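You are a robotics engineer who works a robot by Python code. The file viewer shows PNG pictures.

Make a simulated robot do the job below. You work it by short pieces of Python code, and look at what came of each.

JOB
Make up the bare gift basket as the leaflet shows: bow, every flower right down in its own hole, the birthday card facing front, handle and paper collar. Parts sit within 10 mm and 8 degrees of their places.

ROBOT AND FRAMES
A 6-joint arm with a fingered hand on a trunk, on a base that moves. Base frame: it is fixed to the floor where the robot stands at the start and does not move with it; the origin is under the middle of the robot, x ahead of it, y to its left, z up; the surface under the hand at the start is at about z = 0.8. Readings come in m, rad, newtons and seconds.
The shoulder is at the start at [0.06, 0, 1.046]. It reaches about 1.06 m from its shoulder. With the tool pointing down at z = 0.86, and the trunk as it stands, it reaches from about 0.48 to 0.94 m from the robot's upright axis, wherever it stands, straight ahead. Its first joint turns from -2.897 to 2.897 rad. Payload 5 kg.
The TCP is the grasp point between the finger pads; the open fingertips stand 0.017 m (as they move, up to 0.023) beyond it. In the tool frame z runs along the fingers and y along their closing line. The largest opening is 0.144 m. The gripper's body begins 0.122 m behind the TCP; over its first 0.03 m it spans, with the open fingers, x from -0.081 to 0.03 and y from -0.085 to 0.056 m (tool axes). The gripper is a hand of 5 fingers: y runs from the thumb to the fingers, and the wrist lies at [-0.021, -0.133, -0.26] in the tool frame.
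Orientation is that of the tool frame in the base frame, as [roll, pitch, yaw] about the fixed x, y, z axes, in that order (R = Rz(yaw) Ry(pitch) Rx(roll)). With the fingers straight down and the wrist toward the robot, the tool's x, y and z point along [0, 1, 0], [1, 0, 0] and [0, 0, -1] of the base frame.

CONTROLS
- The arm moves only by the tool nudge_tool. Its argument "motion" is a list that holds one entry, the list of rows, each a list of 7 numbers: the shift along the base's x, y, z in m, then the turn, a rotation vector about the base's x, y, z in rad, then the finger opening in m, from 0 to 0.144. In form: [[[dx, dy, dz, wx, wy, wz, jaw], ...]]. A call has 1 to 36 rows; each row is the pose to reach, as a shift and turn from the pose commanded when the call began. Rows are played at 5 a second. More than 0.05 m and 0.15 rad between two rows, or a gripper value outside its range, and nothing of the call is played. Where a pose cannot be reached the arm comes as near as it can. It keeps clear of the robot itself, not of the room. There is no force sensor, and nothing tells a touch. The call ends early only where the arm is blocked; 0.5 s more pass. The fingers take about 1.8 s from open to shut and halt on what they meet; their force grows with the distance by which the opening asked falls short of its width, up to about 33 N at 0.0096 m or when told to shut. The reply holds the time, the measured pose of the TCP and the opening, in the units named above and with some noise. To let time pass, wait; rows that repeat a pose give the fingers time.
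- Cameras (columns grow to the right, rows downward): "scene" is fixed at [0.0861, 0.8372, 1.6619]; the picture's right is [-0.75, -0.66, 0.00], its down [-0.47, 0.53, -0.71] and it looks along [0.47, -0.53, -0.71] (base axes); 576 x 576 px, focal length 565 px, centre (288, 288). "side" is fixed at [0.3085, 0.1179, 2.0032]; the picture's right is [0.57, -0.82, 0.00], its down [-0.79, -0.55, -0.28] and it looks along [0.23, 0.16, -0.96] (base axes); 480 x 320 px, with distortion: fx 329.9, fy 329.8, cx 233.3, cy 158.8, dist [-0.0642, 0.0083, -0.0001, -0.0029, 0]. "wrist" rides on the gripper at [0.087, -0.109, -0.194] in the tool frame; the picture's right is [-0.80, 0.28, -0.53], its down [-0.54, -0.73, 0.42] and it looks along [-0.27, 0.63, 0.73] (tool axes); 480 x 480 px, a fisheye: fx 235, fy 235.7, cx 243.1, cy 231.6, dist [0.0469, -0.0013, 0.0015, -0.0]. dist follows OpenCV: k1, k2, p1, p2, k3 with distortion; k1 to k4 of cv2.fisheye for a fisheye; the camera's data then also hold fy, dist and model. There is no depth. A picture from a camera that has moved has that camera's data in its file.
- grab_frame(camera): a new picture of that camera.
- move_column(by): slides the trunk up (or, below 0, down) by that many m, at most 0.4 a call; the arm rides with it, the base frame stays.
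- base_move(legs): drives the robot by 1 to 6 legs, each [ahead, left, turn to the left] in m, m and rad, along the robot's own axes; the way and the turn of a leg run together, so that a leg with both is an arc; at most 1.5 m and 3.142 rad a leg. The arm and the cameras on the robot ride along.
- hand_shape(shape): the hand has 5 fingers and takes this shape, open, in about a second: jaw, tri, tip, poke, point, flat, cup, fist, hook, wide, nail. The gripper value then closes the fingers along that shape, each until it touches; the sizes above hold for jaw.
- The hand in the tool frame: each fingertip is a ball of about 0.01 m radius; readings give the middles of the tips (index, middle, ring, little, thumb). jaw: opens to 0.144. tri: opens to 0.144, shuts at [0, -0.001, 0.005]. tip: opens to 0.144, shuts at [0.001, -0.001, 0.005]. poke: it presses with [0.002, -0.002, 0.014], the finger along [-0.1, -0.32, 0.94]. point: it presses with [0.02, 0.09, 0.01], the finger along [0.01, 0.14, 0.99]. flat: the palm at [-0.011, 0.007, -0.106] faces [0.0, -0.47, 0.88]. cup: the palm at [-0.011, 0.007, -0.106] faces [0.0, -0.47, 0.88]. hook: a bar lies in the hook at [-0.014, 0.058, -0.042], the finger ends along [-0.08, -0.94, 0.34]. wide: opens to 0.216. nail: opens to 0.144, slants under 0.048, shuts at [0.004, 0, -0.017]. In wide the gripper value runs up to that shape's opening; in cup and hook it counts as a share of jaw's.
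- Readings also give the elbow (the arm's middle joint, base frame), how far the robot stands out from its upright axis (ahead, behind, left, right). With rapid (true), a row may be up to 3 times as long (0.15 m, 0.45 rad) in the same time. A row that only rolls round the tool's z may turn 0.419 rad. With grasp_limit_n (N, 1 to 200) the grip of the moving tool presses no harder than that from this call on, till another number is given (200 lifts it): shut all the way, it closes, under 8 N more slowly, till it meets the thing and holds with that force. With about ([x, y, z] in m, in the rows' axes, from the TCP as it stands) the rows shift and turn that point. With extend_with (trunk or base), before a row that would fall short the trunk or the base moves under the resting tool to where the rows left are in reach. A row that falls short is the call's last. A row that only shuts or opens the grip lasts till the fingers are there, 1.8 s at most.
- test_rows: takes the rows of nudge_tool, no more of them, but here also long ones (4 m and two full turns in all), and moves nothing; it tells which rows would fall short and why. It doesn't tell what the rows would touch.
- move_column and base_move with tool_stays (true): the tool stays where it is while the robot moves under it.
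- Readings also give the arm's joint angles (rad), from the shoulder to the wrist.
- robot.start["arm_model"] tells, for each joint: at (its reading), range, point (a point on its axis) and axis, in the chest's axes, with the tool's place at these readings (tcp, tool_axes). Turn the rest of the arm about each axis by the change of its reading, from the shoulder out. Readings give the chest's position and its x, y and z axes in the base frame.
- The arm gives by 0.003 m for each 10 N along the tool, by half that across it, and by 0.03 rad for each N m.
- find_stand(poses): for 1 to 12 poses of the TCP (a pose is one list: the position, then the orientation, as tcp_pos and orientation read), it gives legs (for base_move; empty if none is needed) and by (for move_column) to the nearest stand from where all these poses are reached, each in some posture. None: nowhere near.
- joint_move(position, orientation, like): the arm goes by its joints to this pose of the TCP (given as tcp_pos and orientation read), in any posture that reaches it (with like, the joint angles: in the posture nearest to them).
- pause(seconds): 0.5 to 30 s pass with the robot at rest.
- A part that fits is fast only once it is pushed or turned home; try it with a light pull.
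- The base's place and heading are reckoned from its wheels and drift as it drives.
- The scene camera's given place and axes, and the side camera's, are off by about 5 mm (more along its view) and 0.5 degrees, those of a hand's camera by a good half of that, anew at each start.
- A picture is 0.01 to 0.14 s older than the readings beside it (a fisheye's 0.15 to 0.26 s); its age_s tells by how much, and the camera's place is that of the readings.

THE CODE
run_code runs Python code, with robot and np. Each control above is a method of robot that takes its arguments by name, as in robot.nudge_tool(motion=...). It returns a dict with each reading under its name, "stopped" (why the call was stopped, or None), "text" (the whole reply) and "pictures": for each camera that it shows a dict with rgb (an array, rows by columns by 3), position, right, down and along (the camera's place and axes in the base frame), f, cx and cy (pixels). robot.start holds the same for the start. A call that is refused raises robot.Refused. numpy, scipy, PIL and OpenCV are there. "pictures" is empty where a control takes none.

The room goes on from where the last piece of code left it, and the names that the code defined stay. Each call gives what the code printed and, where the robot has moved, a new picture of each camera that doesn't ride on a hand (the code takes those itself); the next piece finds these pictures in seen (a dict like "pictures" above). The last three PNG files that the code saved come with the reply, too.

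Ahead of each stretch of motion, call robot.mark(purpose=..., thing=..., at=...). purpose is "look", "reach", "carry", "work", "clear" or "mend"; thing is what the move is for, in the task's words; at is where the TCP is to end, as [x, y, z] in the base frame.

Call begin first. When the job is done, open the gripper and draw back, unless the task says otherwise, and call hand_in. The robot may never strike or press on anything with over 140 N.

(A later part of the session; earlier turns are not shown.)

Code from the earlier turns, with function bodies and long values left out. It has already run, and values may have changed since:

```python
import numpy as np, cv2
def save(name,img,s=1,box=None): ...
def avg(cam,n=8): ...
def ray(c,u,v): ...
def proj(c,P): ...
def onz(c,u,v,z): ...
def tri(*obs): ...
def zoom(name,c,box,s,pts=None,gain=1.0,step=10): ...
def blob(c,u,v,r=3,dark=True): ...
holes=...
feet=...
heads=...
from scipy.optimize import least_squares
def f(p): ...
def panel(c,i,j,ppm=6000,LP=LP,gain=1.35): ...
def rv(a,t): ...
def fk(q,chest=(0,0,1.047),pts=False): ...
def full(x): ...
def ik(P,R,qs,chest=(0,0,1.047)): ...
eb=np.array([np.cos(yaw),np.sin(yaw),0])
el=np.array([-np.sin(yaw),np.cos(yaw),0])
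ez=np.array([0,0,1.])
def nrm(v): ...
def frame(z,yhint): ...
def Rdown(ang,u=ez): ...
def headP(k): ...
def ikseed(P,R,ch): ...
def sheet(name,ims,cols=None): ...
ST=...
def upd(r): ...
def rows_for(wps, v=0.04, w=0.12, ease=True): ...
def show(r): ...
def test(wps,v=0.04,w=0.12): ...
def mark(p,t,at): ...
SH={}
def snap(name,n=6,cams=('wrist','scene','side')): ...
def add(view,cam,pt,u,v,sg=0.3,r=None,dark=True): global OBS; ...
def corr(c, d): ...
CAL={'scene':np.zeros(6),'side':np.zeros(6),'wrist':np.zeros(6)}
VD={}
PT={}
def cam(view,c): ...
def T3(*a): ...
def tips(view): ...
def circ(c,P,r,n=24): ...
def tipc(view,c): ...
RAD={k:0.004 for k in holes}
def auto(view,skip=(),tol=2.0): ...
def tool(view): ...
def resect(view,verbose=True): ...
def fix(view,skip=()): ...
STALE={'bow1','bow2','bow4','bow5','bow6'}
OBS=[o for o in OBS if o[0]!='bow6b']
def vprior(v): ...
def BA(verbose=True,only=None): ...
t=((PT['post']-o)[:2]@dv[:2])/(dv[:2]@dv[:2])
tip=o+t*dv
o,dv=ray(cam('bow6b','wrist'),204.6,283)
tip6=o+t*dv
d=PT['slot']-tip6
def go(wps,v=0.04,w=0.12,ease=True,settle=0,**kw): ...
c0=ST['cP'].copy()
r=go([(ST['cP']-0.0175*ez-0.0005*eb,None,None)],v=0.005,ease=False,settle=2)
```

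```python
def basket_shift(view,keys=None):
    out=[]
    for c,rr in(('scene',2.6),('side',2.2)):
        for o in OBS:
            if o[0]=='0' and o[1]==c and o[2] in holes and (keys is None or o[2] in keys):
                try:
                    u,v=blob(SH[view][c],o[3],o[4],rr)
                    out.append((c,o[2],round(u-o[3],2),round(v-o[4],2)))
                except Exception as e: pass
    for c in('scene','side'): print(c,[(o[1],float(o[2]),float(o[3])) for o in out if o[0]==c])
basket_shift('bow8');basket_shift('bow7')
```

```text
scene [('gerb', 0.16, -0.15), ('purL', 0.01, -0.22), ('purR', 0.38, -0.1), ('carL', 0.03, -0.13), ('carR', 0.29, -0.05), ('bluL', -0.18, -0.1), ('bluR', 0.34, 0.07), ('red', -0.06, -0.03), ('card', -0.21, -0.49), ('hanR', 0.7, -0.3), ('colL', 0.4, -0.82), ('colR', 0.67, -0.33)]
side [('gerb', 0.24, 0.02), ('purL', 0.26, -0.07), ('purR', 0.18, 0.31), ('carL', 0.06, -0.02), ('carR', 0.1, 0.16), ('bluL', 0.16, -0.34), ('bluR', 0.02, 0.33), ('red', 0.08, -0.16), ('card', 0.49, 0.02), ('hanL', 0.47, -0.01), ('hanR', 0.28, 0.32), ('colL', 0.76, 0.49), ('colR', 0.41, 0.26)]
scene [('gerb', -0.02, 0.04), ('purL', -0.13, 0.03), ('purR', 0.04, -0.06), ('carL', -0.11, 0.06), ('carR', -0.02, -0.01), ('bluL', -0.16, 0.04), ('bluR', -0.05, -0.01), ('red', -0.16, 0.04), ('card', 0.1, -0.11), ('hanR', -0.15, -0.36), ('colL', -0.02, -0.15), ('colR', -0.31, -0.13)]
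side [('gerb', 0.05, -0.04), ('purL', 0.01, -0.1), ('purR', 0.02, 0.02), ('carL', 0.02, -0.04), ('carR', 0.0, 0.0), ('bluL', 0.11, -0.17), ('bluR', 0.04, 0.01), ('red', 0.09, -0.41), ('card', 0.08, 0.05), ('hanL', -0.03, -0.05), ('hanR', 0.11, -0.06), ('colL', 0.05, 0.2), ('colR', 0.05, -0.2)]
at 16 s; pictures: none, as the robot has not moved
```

```python
OBS=[o for o in OBS if o[0] not in('bow8',)];STALE.add('bow7')
BA(only=['none'])
def S2(a,b): return T3(('0','scene',*a),('0','side',*b))[0]
FT={k:S2(a,b) for k,(a,b) in feet.items() if b};HD={k:S2(a,b) for k,(a,b) in heads.items()}
zr=PT['empty'][2]
FT['red']=onz(cam('0','scene'),319,347.8,zr)
for k in FT: 
    f_=onz(cam('0','scene'),*feet[k][0],zr)
    print(k,FT[k],f_,HD.get(k), (HD[k]-FT[k]) if k in HD else '')
print(HD['cardTL'],HD['cardTR'],PT['empty'])
print('card BL',onz(cam('0','scene'),239,293.5,1.02))
gP=HD['gerb'].copy()
c0=ST['cP']
wp=[(c0+[0,0,0.003],None,0.105),(c0+[0,0,0.06],None,0.11),(np.array([0.47,0.2,1.10]),Rdown(-45),0.11),(np.array([0.53,0.42,1.13]),Rdown(35),0.105),(gP+[0,0,0.10],Rdown(50),0.105),(gP+[0,0,0.055],Rdown(50),0.105)]
test(wp[1:]);
```

```text
cal {'scene': array([ 2. ,  3.3,  6.5, -0.9, -0.9,  1.1]), 'side': array([ 1. , -0.1,  4.9,  0.8,  1.9,  1.6]), 'wrist': array([ 1.6, -0.7, -1.6, -1.8,  9.8,  1.8])} sd wrist [1.6 1.4 2.2 2.3 2.9 2.4] gerb [0.544  0.0815 0.8757] [0.001  0.001  0.0029]
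purA [0.5312 0.6478 0.8303] [0.5303 0.6482 0.8319] [0.5257 0.6452 0.9798] [-0.0054 -0.0026  0.1496]
carA [0.5403 0.5639 0.8324] [0.5411 0.5639 0.8319] [0.5341 0.5624 0.9671] [-0.0062 -0.0016  0.1347]
gerb [0.552  0.4788 0.8307] [0.5516 0.4794 0.8319] [0.5429 0.4784 1.0034] [-0.009  -0.0004  0.1727]
card [0.5608 0.3959 0.8343] [0.5623 0.3947 0.8319] None 
purB [0.5732 0.3098 0.8319] [0.5733 0.3098 0.8319] [0.5677 0.3082 0.9797] [-0.0056 -0.0016  0.1479]
bluA [0.4421 0.637  0.8287] [0.4407 0.6377 0.8319] [0.4365 0.6368 0.9555] [-0.0056 -0.0002  0.1268]
empty [0.4518 0.5525 0.8327] [0.4517 0.552  0.8319] None 
bluB [0.4622 0.4679 0.8308] [0.4616 0.4683 0.8319] [0.4564 0.4677 0.9574] [-0.0058 -0.0002  0.1265]
carB [0.4721 0.3844 0.8327] [0.4721 0.3838 0.8319] [0.467  0.3817 0.9632] [-0.005  -0.0026  0.1305]
s1 [0.4213 0.6557 0.8329] [0.4225 0.6557 0.8319] None 
s2 [0.4703 0.2762 0.8327] [0.4698 0.2755 0.8319] None 
red [0.4827 0.299  0.8319] [0.4827 0.299  0.8319] [0.4792 0.2967 0.9529] [-0.0035 -0.0023  0.121 ]
[0.5458 0.4281 1.0672] [0.5549 0.3511 1.0601] [0.4518 0.5521 0.8319]
card BL [0.5556 0.4198 1.02  ]
25 every row is in reach
fingertips at the last pose, as now bent (base frame): [[0.556, 0.521, 1.054], [0.577, 0.507, 1.054], [0.57, 0.454, 1.152], [0.583, 0.443, 1.16], [0.514, 0.434, 1.055]]
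at 16 s; pictures: scene, side
```

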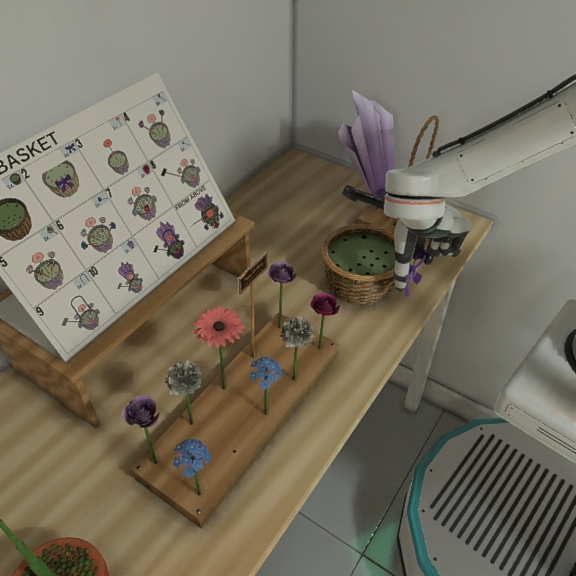

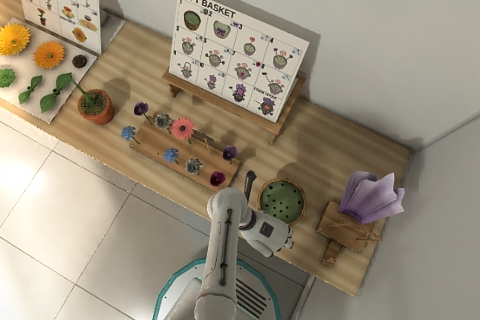

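```python
mark('clear','bow',c0+[0,0,0.06])
r=go([(c0+[0,0,0.002],None,0.105)])
r=go([(c0+[0,0,0.05],None,0.11)],v=0.025,ease=False)
mark('reach','gerbera',gP)
r=go(wp[2:],settle=2)
s=snap('g1');fix('g1');basket_shift('g1')
save('w.png',s['wrist']['rgb']*1.2,2.5)
sheet('a.png',[zoom(None,cam('g1','scene'),(315,215,435,310),7,None,1.5),zoom(None,cam('g1','scene'),(160,200,300,370),6,tipc('g1','scene'),1.5)])
```

```text
t 16.7 stop None tcp [0.4389 0.0694 0.9055] dP [-0.1168  0.1873 -0.5006] dR [ 4.6785 -0.4514 -4.4254] open 0.1046 q [-0.524, 0.037, 0.0, 2.224, -1.044, 1.466, 1.871] ch 1.046
t 17.8 stop None tcp [0.4386 0.069  0.9553] dP [-0.4168 -0.2127  1.2994] dR [ 4.9144 -2.4374 -4.4208] open 0.1089 q [-0.525, -0.038, 0.0, 2.169, -1.075, 1.602, 1.742] ch 1.0461
t 23.4 stop None tcp [0.5423 0.4781 1.0574] dP [-0.6123 -0.2798 -0.9918] dR [-0.5874 -2.0016 -2.1241] open 0.1048 q [-0.691, 0.307, 0.0, 1.485, 0.042, 0.866, -0.675] ch 1.0459
g1 ['empty']
g1 ['empty']
resect g1 1 [ 0.6 -0.7  0.4  1.8  2.   0.6] rms 0.47
scene [('gerb', 0.21, -0.37), ('purL', 0.11, -0.31), ('purR', 0.51, -0.11), ('carL', 0.08, -0.21), ('carR', 0.34, -0.13), ('bluL', -0.02, -0.19), ('bluR', 0.37, 0.05), ('red', 0.04, -0.01), ('card', -0.04, -0.42), ('hanR', 0.81, -0.19), ('colL', 0.34, -0.67), ('colR', 0.81, -0.33)]
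side [('gerb', 0.25, 0.05), ('purL', 0.27, 0.01), ('purR', 0.21, 0.4), ('carL', 0.17, 0.04), ('carR', 0.1, 0.15), ('bluL', 0.17, -0.27), ('bluR', 0.03, 0.32), ('red', 0.02, 0.06), ('card', 0.51, -0.05), ('hanL', 0.46, -0.03), ('hanR', 0.13, 0.38), ('colL', 0.53, 0.44), ('colR', 0.51, 0.25)]
at 23 s; pictures: scene, side, w.png, a.png
```

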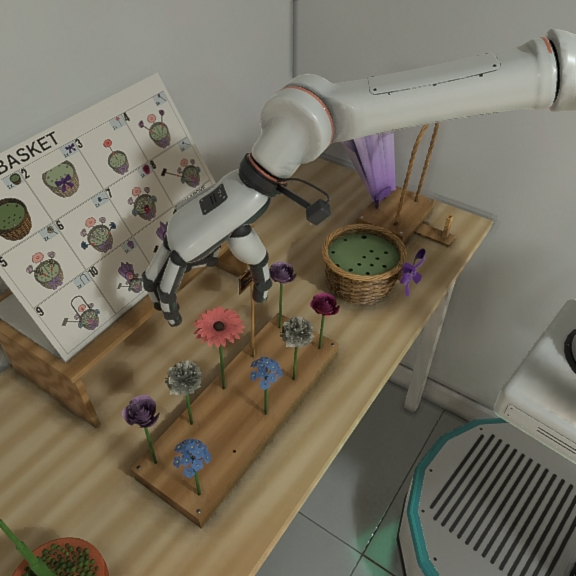

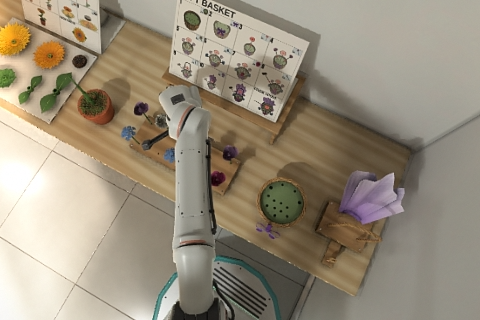

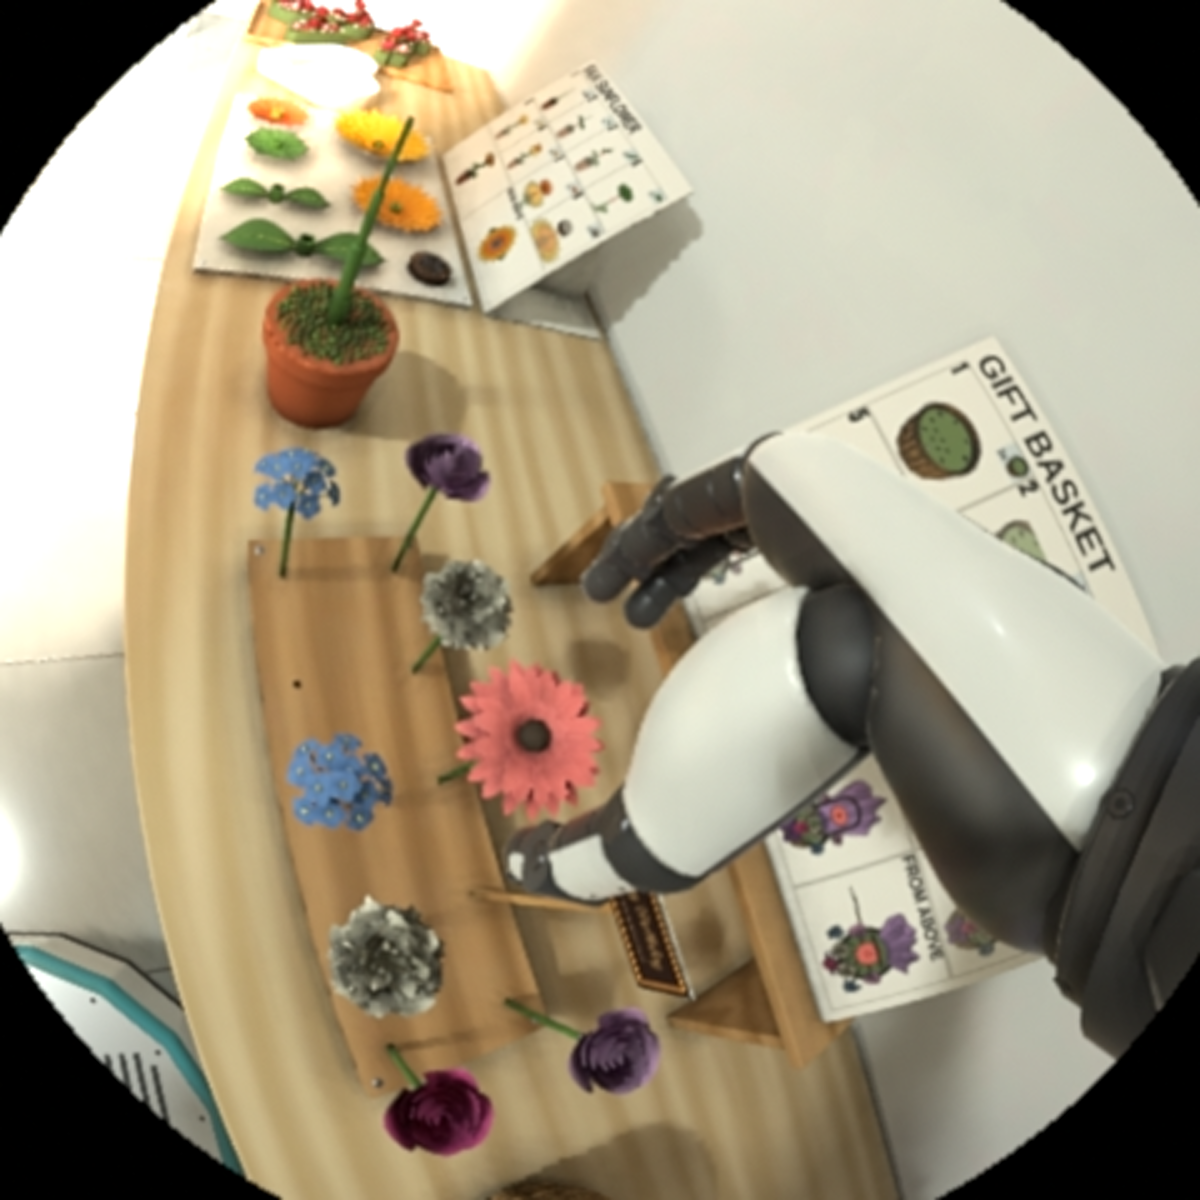

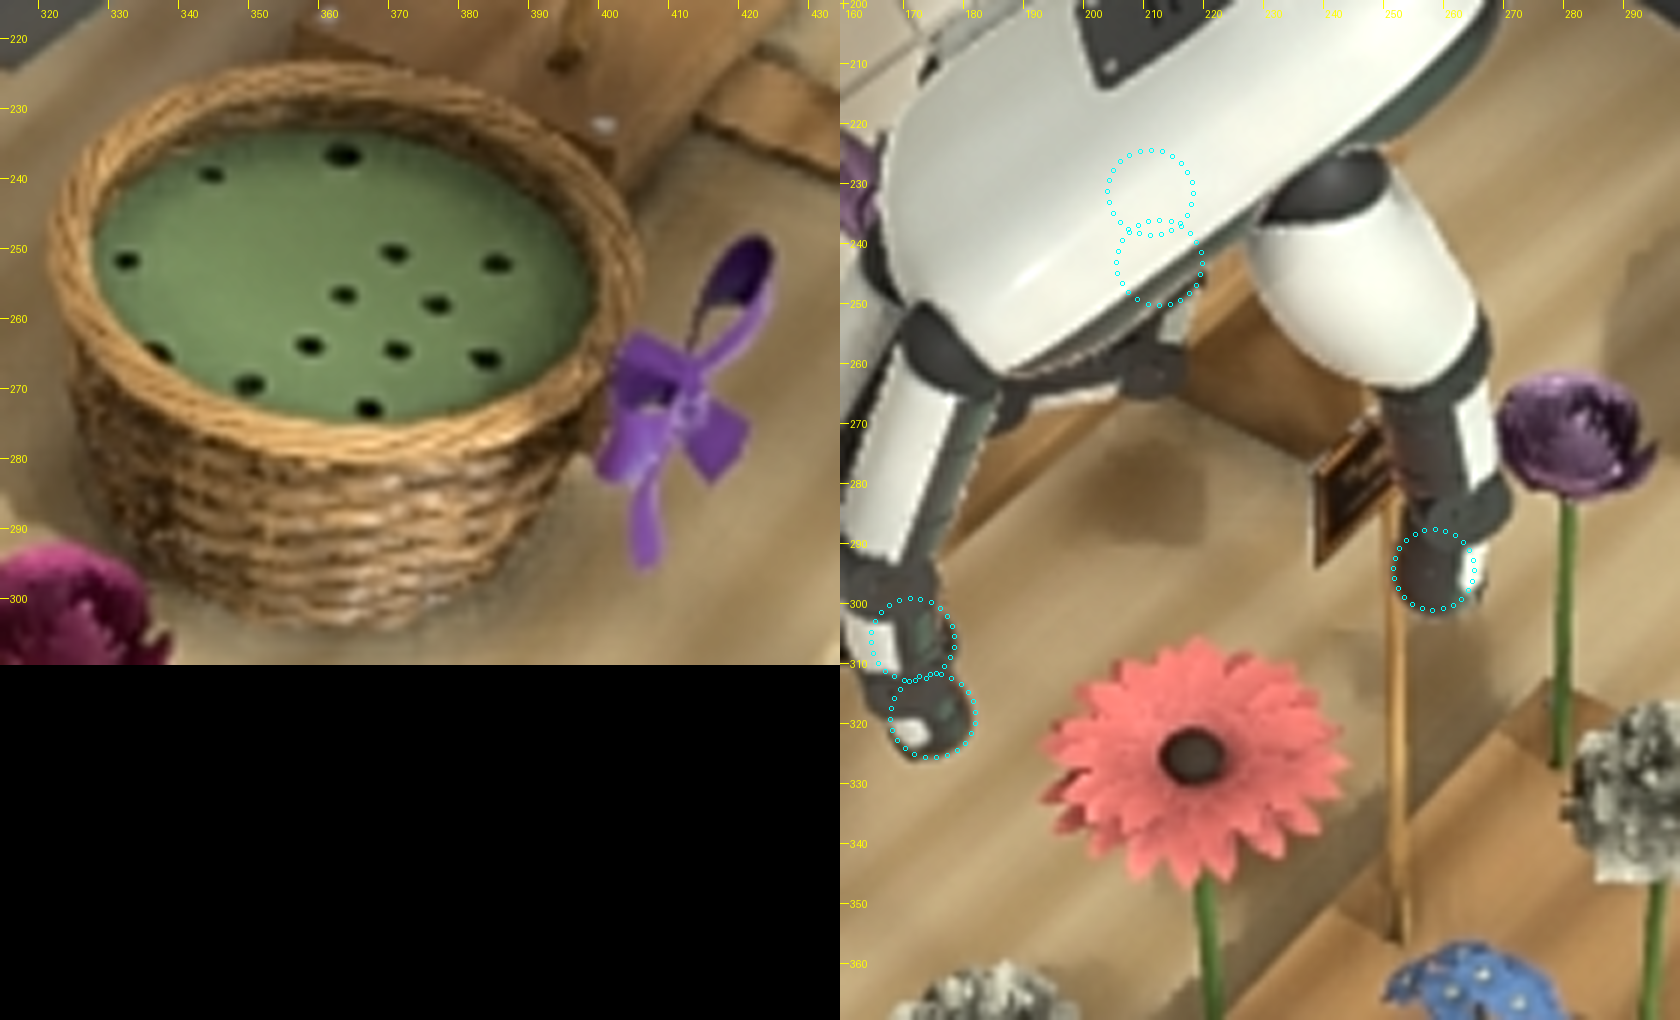

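```python
c=cam('g1','wrist')
zoom('a.png',c,(90,165,290,330),7,list(FT.values())+list(HD.values()),1.15)
zoom('b.png',c,(100,300,300,475),7,list(FT.values())+list(HD.values()),1.15)
im=np.rot90(c['rgb'][300:415,300:395]);save('c.png',im*1.15,10)
```

```text
at 23 s; pictures: a.png, b.png, c.png
```

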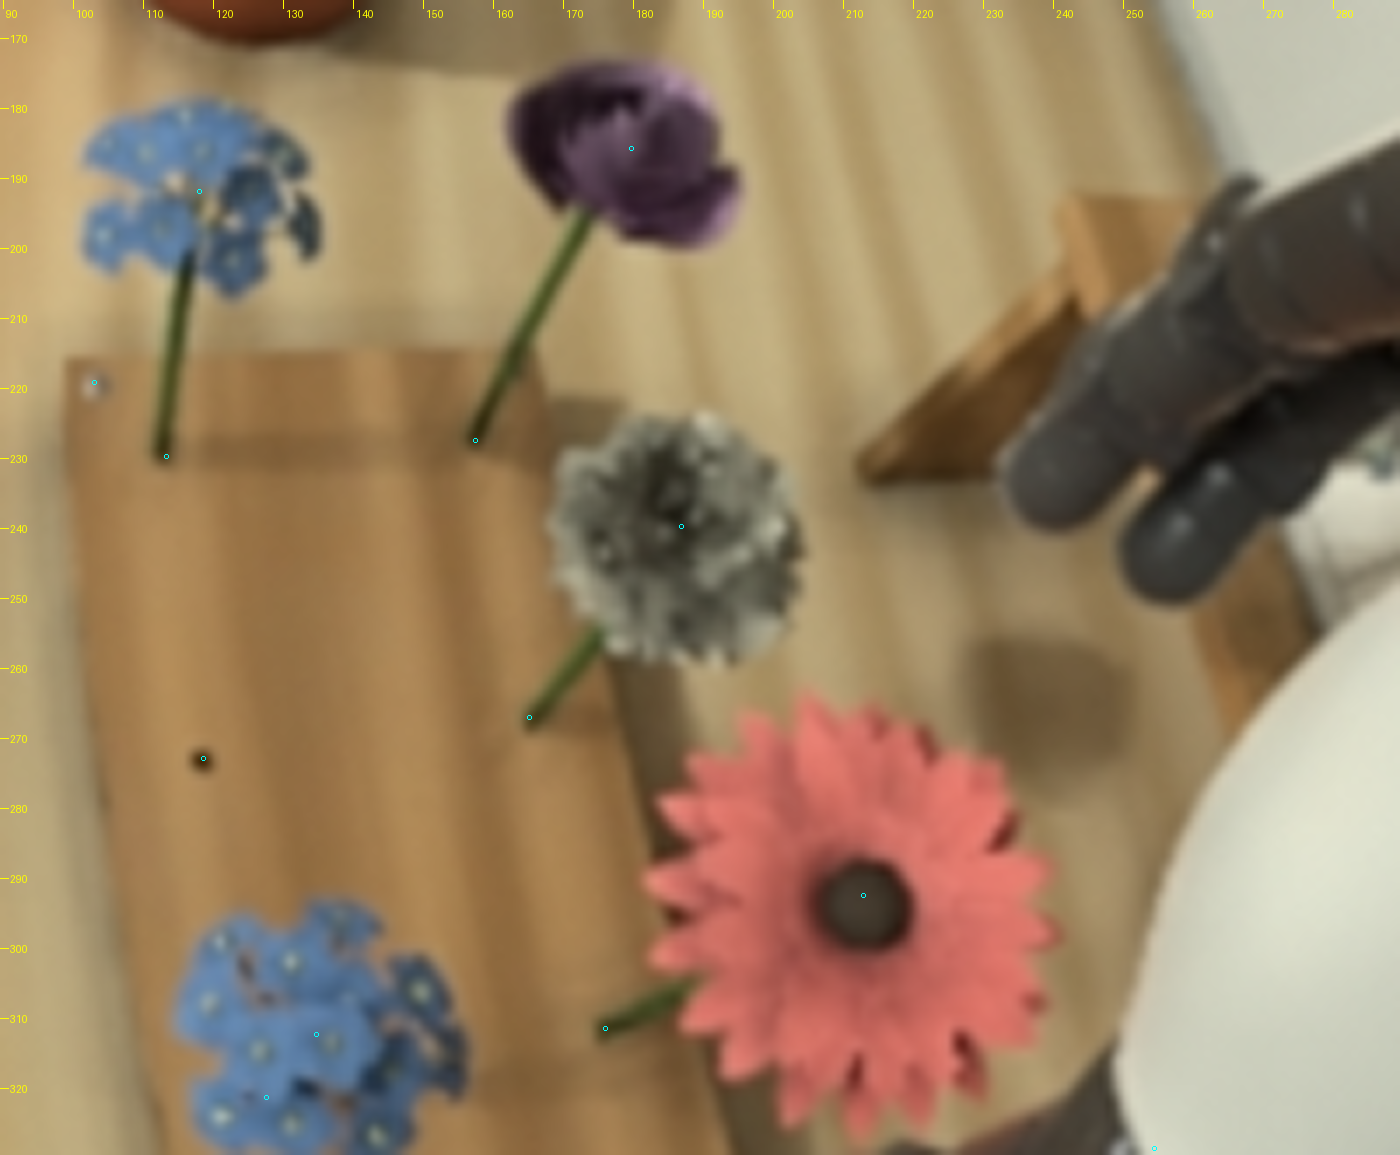

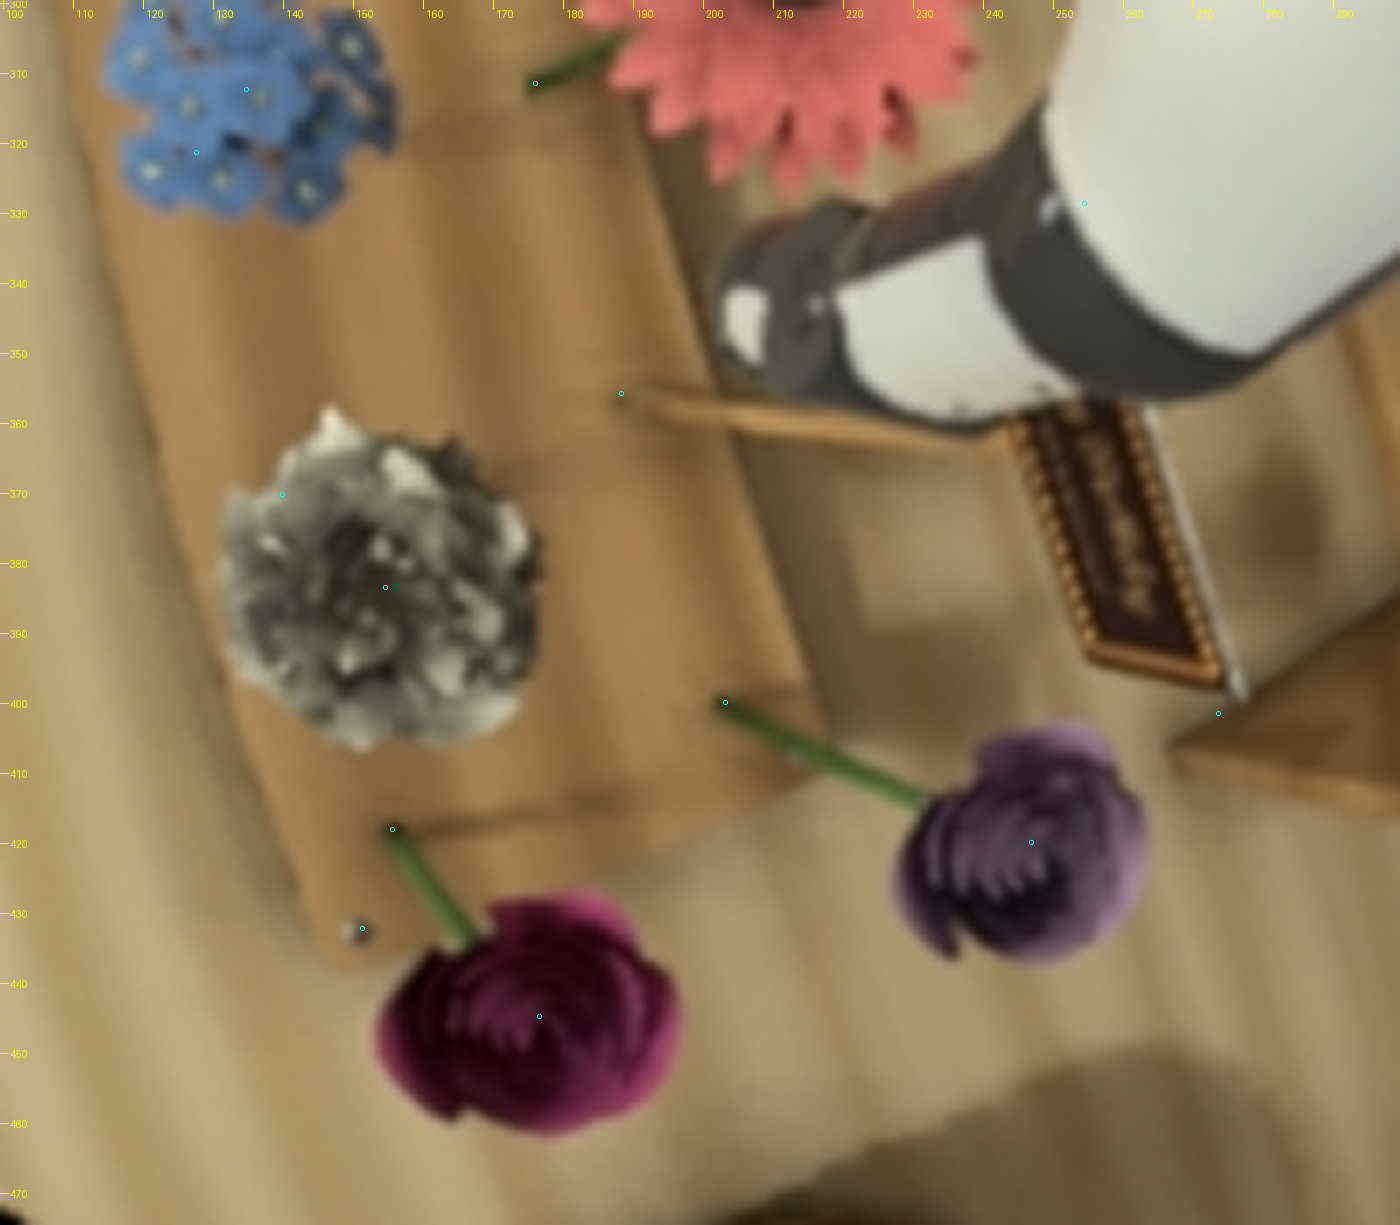

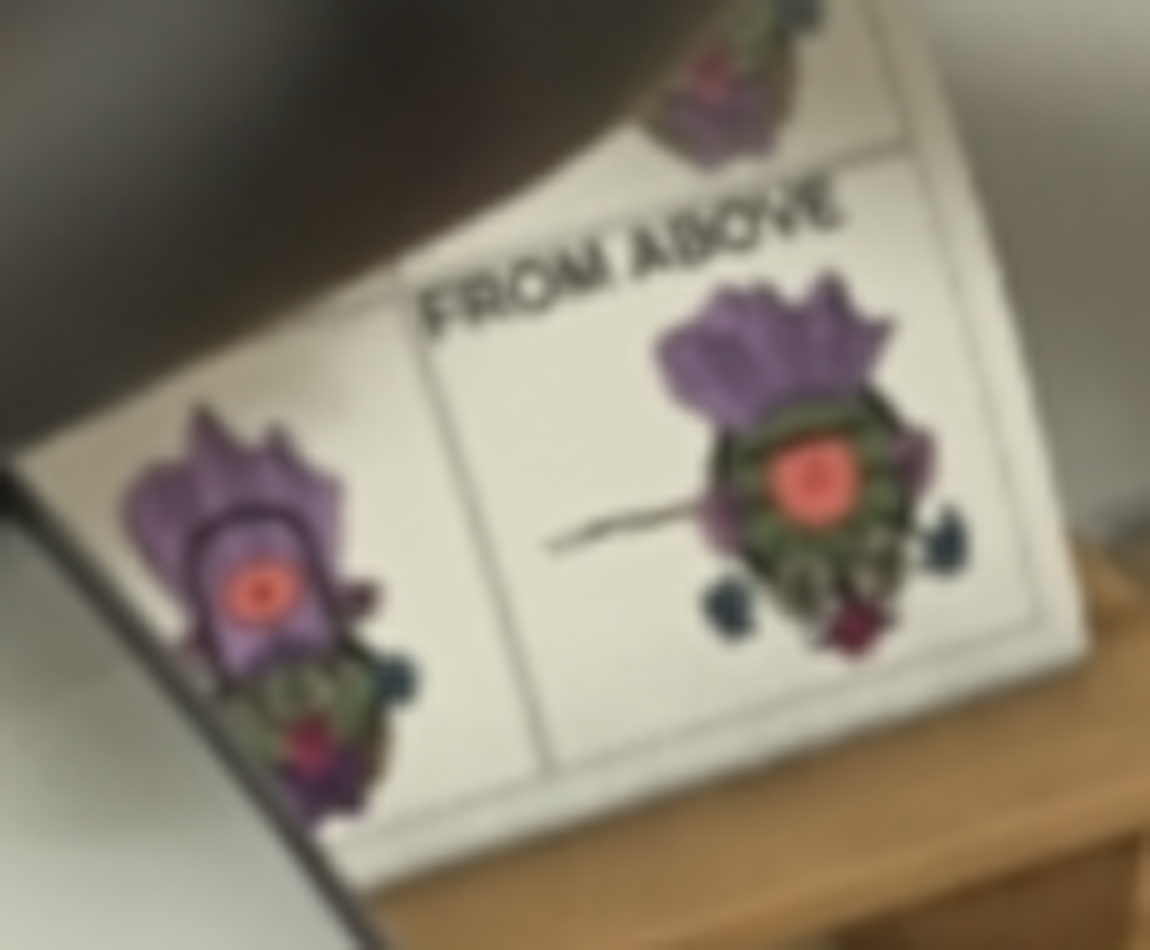

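```python
for k,p in {'rs1':(102.8,219.5),'rs2':(150.3,432.6),'rpurA':(157.3,227.6),'rcarA':(165.3,267.8),'rgerb':(175.8,311.6),'rbluA':(112.5,229.6)}.items(): add('g1','wrist',k,*p,.6)
add('g1','wrist','gh',212.7,294,.35);add('g1','wrist','LBR',330,408.3,.8)
BA(only=['g1'])
ring=T3(('0','scene',218.7,327),('g1','wrist',211.5,295),('0','side',181.8,127.8));print(ring,PT['gh'],PT['rgerb'])
gG=np.r_[ring[0][:2],ring[0][2]+0.0035]
mark('reach','gerbera',gG)
r=go([(gG,None,0.102)],v=0.02)
r=go([(None,None,0.0)],grasp_limit_n=10);print(r['fingertips'])
s=snap('g2')
def look(view,P,name='a.png',hs=45,hw=60,pts=None,gain=1.4):
    ims=[]
    for c,h in(('scene',hs),('wrist',hw)):
        C=cam(view,c);u,v=proj(C,P).round().astype(int);u=int(np.clip(u,h,C['rgb'].shape[1]-h));v=int(np.clip(v,h,C['rgb'].shape[0]-h))
        ims.append(zoom(None,C,(u-h,v-h,u+h,v+h),max(1,int(round(420/h))),pts,gain,5 if h<40 else 10))
    sheet(name,ims)
look('g2',gG-[0,0,.04],hs=70,hw=70)
```

```text
cal {'scene': array([ 3.4,  3.7,  9.2, -0.1, -1.1, -0.4]), 'side': array([2. , 0.1, 6.5, 0.1, 1.6, 0.4]), 'wrist': array([ 2.1, -1.4, -1.2, -2.1, 10.1,  0.8])} sd wrist [1.5 1.3 2.1 2.2 2.6 2. ] gerb [0.5438 0.0806 0.8761] [0.0007 0.0007 0.0028]
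g1 wrist 9 rms 0.15 [] [ 0.1 -0.2  0.  -0.2  0.5  0.3]
(array([0.5423, 0.4767, 1.    ]), [0.0002, 0.0013, 0.0012]) [0.5427 0.4763 1.0022] [0.551  0.4773 0.8314]
t 24.7 stop None tcp [0.5417 0.4763 1.0038] dP [-0.5963 -0.3633  0.3481] dR [-2.423  -0.8158 -2.1263] open 0.1027 q [-0.689, 0.335, 0.0, 1.581, 0.127, 0.726, -0.696] ch 1.0459
t 26.8 stop None tcp [0.5416 0.4765 1.0034] dP [-0.6963 -0.1633 -0.0519] dR [-2.423  -0.8158 -2.1263] open 0.0616 q [-0.689, 0.335, 0.0, 1.581, 0.126, 0.726, -0.695] ch 1.0458
[[0.0125, 0.0391, 0.0048], [-0.0127, 0.0402, 0.005], [-0.0366, -0.0097, -0.0813], [-0.0514, -0.0113, -0.0911], [-0.0008, -0.0444, 0.0038]]
at 27 s; pictures: scene, side, a.png
```

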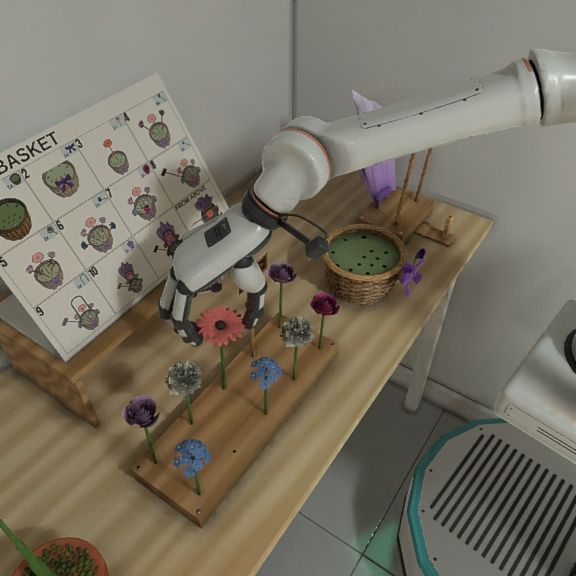

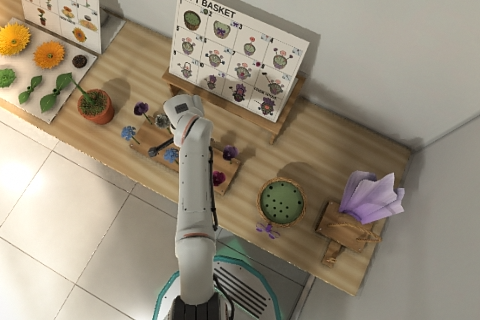

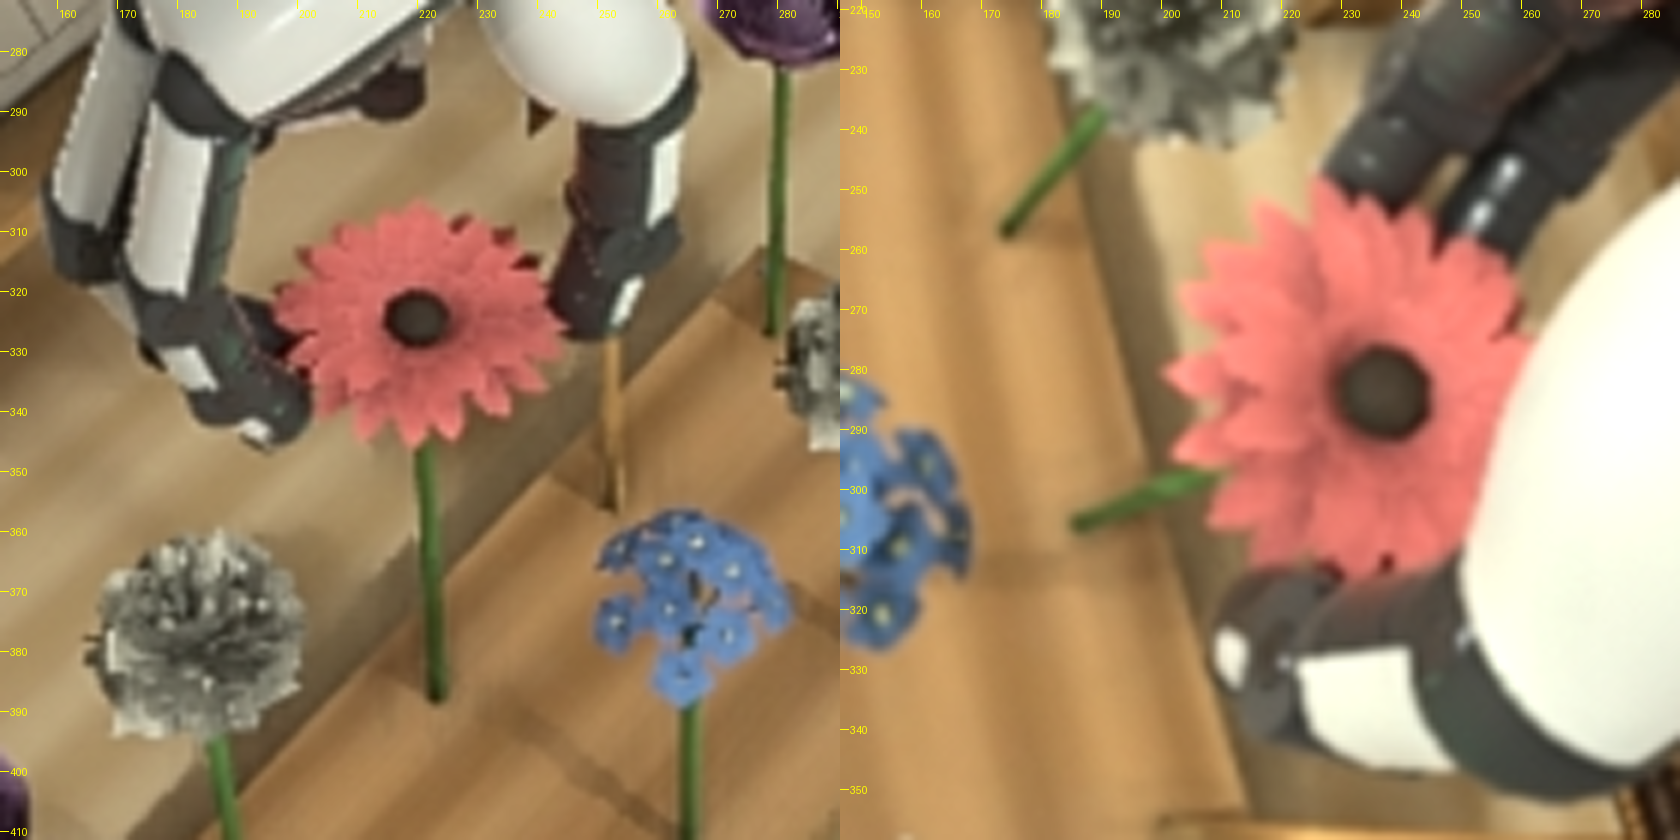

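```python
fix('g2')
ug=nrm(PT['gh']-PT['rgerb'])
mark('carry','gerbera',gG+ug*0.045+[0,0,0.05])
r=go([(gG+ug*0.045,None,None),(gG+ug*0.045+[0.004,0,0.05],None,None)],v=0.016,settle=2);print(r['fingertips'])
s=snap('g3');fix('g3')
look('g3',ST['P']-[0,0,.12],hs=70,hw=60)
```

```text
g2 ['empty']
g2 ['empty']
resect g2 1 [-0.8 -0.  -0.4 -0.1 -2.1  0.2] rms 0.36
t 28.7 stop None tcp [0.5434 0.4765 1.1002] dP [-0.7308  0.1069  1.801 ] dR [-2.7204  0.5668 -2.126 ] open 0.0594 q [-0.688, 0.3, 0.0, 1.396, -0.012, 0.977, -0.679] ch 1.0459
[[0.0134, 0.0373, 0.0055], [-0.0123, 0.0367, 0.0041], [-0.0358, -0.0063, -0.0932], [-0.0515, -0.0074, -0.1], [-0.0005, -0.0433, 0.0036]]
g3 ['empty']
g3 ['empty']
resect g3 1 [-0.6  0.8 -0.5 -2.2 -2.3 -0.8] rms 0.55
at 29 s; pictures: scene, side, a.png
```

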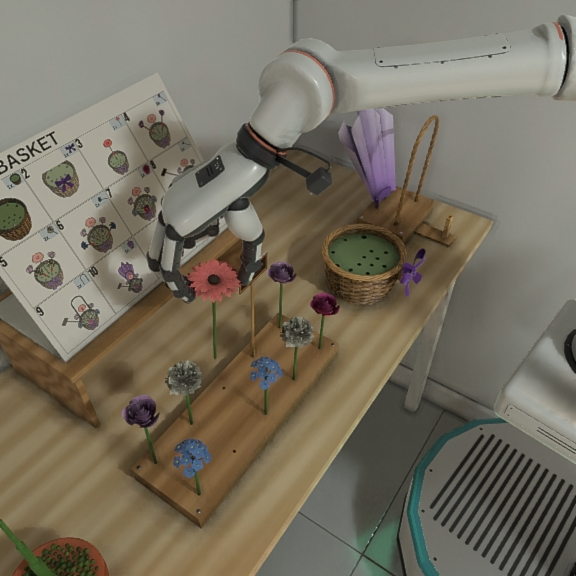

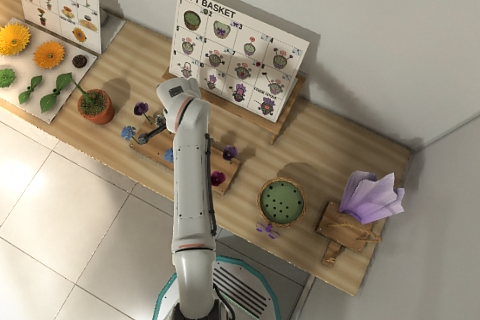

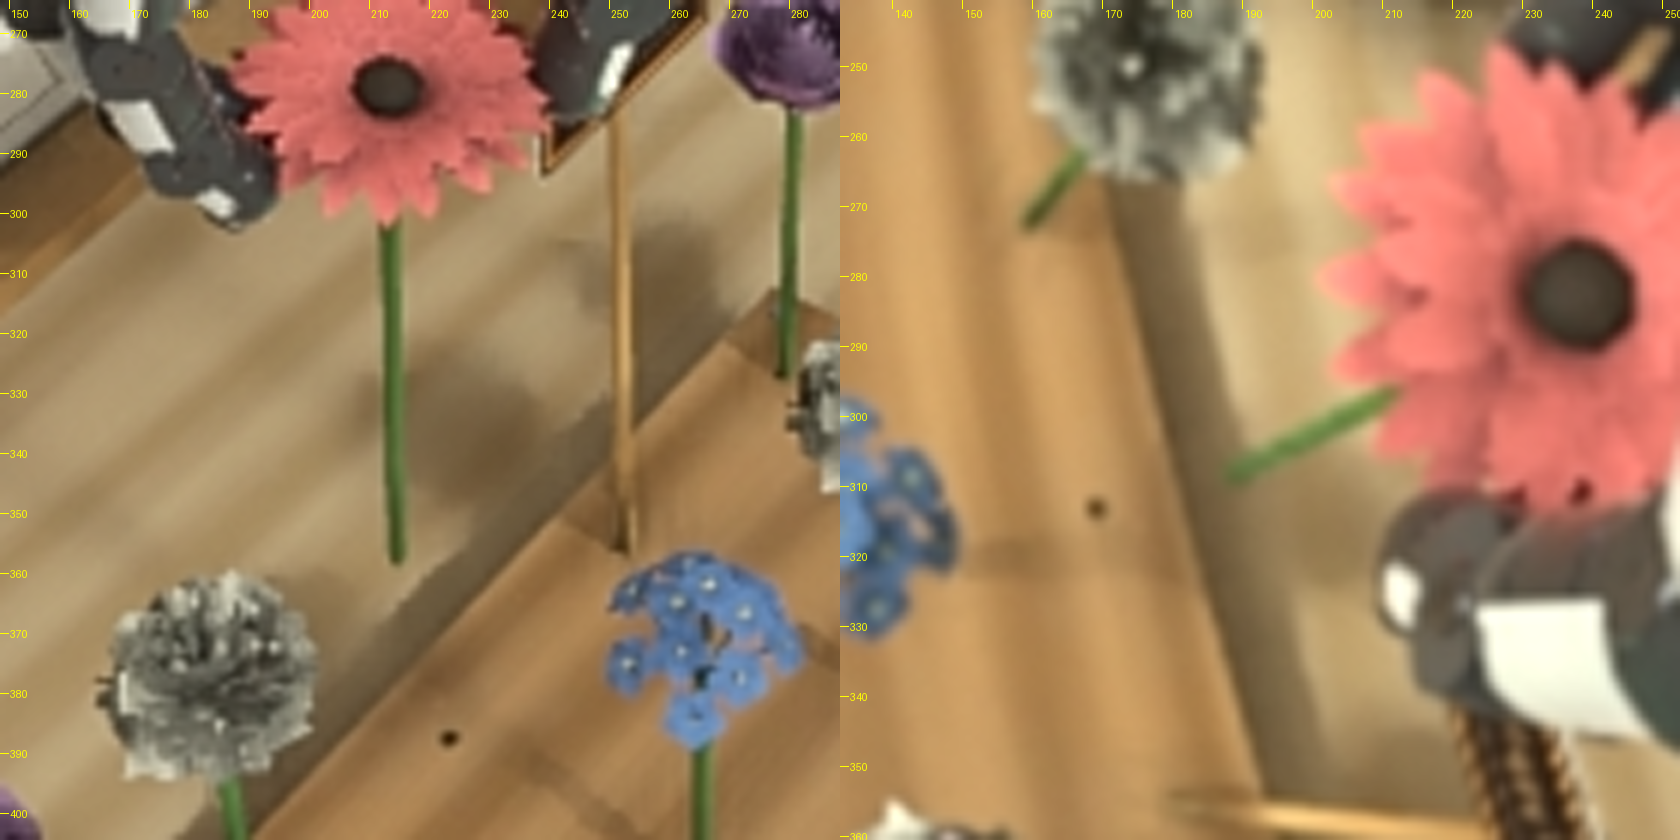

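```python
add('g3','scene','hg',223.3,387.3,.25,2.5);add('g3','wrist','hg',169,313.2,.25,2.5);RAD['hg']=.003
BA(only=['g3'])
def inhand(view,P):
    p,R=tool(view);return R.T@(P-p)
tp=T3(('g3','scene',214.7,357.6),('g3','wrist',189.0,308.2));hd=T3(('g3','scene',213,279),('g3','wrist',238,282.7))
print(tp,hd,np.linalg.norm(tp[0]-hd[0]),nrm(hd[0]-tp[0]),inhand('g3',tp[0]),inhand('g3',hd[0]))
h2=T3(('g2','scene',219.7,324.5),('g2','wrist',237,283.7));print(h2,inhand('g2',h2[0]),inhand('g2',PT['hg']),np.linalg.norm(PT['gh']-PT['hg']))
```

```text
cal {'scene': array([ 2.8,  3.7,  8.7, -0. , -1. ,  0.8]), 'side': array([1.8, 0.1, 6.3, 0.5, 1.8, 1.3]), 'wrist': array([ 1.9, -1.4, -1.4, -2.7, 10. ,  1.2])} sd wrist [1.5 1.3 2.1 2.2 2.6 1.9] gerb [0.5441 0.0809 0.876 ] [0.0007 0.0007 0.0028]
g3 wrist 2 rms 0.09 [] [-0.2  0.4 -0.2 -1.7 -1.  -0.8]
g3 scene 1 rms 0.01 [] 
(array([0.5662, 0.4763, 0.904 ]), [0.0005, 0.0005]) (array([0.5449, 0.4744, 1.0992]), [0.0004, 0.0004]) 0.1963211819074799 [-0.1084 -0.0093  0.9941] [-0.0171  0.0127  0.1946] [-0.0007 -0.0009 -0.0006]
(array([0.544 , 0.4736, 1.0017]), [0.0, 0.0]) [-0.0016 -0.0006  0.0022] [-0.0049  0.0075  0.1704] 0.16889600889786546
at 29 s; pictures: none, as the robot has not moved
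```

```python
BK=np.zeros(3)
def hp(k,B=None):
    B=BK if B is None else B
    return rv(ez,B[2])@(PT[k]-PT['gerb'])+PT['gerb']+[B[0],B[1],0]
def hdir(k):
    if k[:3] in('han','col'): return ez.copy()
    return nrm(np.r_[(hp(k)-hp('gerb'))[:2],0.06])
def find(c,P,rad,tol,green=True):
    g=c['rgb'].mean(2);u,v=proj(c,P);d=np.linalg.norm(P-c['position']);R_=rad/d*c['f']*1.04*1.15+(1.2 if c.get('model')=='fisheye' else .7)
    H_,W_=g.shape
    if not(R_+4<u<W_-4-R_ and R_+4<v<H_-4-R_) or (c.get('model')=='fisheye' and np.hypot(u-243,v-232)>272): return
    with np.errstate(all='ignore'):
        try: u2,v2=blob(c,u,v,R_,True)
        except Exception: return
    if not np.isfinite(u2) or np.hypot(u2-u,v2-v)>tol: return
    t=np.linspace(0,2*np.pi,16,endpoint=False);ring=cv2.remap(c['rgb'].astype(np.float32),(u2+(R_+.5)*np.cos(t))[None].astype(np.float32),(v2+(R_+.5)*np.sin(t))[None].astype(np.float32),cv2.INTER_LINEAR)[0]
    cen=g[int(round(v2)),int(round(u2))];rg=ring.mean(1)
    if cen<0.55*rg.min() and rg.std()/rg.mean()<0.13 and (not green or (ring[:,1]>ring[:,0]).all()): return u2,v2
FILLED=set()
def survey(view,skip=()):
    global BK
    B0=BK.copy();x=np.r_[np.zeros(6),BK]
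    for tol in(4,1.5):
        ob=[]
        for cn in('wrist','scene','side'):
            C=corr(SH[view][cn],CAL[cn]+(x[:6] if cn=='wrist' else 0))
            for k in holes:
                if k in FILLED or k in skip: continue
                p=find(C,hp(k,x[6:]),RAD[k],tol if cn=='wrist' else 1.5)
                if p: ob.append((cn,k,np.array(p)))
        def f(x):
            C={cn:corr(SH[view][cn],CAL[cn]+(x[:6] if cn=='wrist' else 0)) for cn in('wrist','scene','side')}
            return np.concatenate([x[:6]/np.array([.0008]*3+[.002]*3),(x[6:]-B0)/[.0015,.0015,.03]]+[(proj(C[cn],hp(k,x[6:]))-p)/.2 for cn,k,p in ob])
        s=least_squares(f,x,x_scale=.001,loss='soft_l1',f_scale=2);x=s.x
    VD[view]=x[:6];BK=x[6:].copy()
    print('survey',view,{cn:len([o for o in ob if o[0]==cn]) for cn in('wrist','scene','side')},'VD',(x[:6]*1000).round(1),'basket mm',(BK[:2]*1000).round(1),'deg',np.degrees(BK[2]).round(1),'rms px',(np.sqrt((s.fun[9:]**2).mean())*.2).round(2) if ob else None)
survey('g3')
def align(a,b):
    ax=np.cross(a,b);n=np.linalg.norm(ax);return np.eye(3) if n<1e-9 else rv(ax,np.arctan2(n,a@b))
def place_pose(k,tipT,axT,ang,gap):
    # tipT: tip in tool frame; axT: unit tip->head in tool frame
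    u=hdir(k);R=Rdown(ang,u);R=align(R@axT,u)@R
    return hp(k)+u*gap-R@tipT,R
tipT=inhand('g3',tp[0]);axT=nrm(inhand('g3',hd[0])-tipT)
P1,R1=place_pose('gerb',tipT,axT,50,0.018);print(P1)
wp=[(np.array([0.60,0.46,1.15]),None,None),(np.array([0.625,0.30,1.16]),R1,None),(P1+[0.01,0.04,0.05],None,None),(P1,None,None)]
mark('carry','gerbera',P1-0.045*ez)
r=go(wp,v=0.035,settle=2);print(r['fingertips'])
s=snap('g4');survey('g4')
look('g4',hp('gerb')+[0,0,.02],hs=30,hw=30,pts=[hp('gerb'),tool('g4')[0]+tool('g4')[1]@tipT])
```

```text
survey g3 {'wrist': 0, 'scene': 8, 'side': 9} VD [0. 0. 0. 0. 0. 0.] basket mm [-0. -1.] deg -0.9 rms px 0.07
[0.5443 0.0817 1.09  ]
t 33.1 stop None tcp [0.5438 0.0811 1.0891] dP [-0.499  -0.6327 -0.9185] dR [-3.6649  0.0202  1.9688] open 0.0584 q [0.087, 0.028, 0.0, 1.74, 0.173, 1.431, -1.637] ch 1.0468
[[0.0134, 0.0386, 0.0047], [-0.0123, 0.0367, 0.0041], [-0.0358, -0.0063, -0.0932], [-0.0514, -0.0083, -0.0998], [-0.0005, -0.0433, 0.0036]]
survey g4 {'wrist': 7, 'scene': 7, 'side': 6} VD [-0.3  0.3  0.1 -0.7 -0.7 -0.1] basket mm [ 0. -1.] deg -1.0 rms px 0.07
at 33 s; pictures: scene, side, a.png
```

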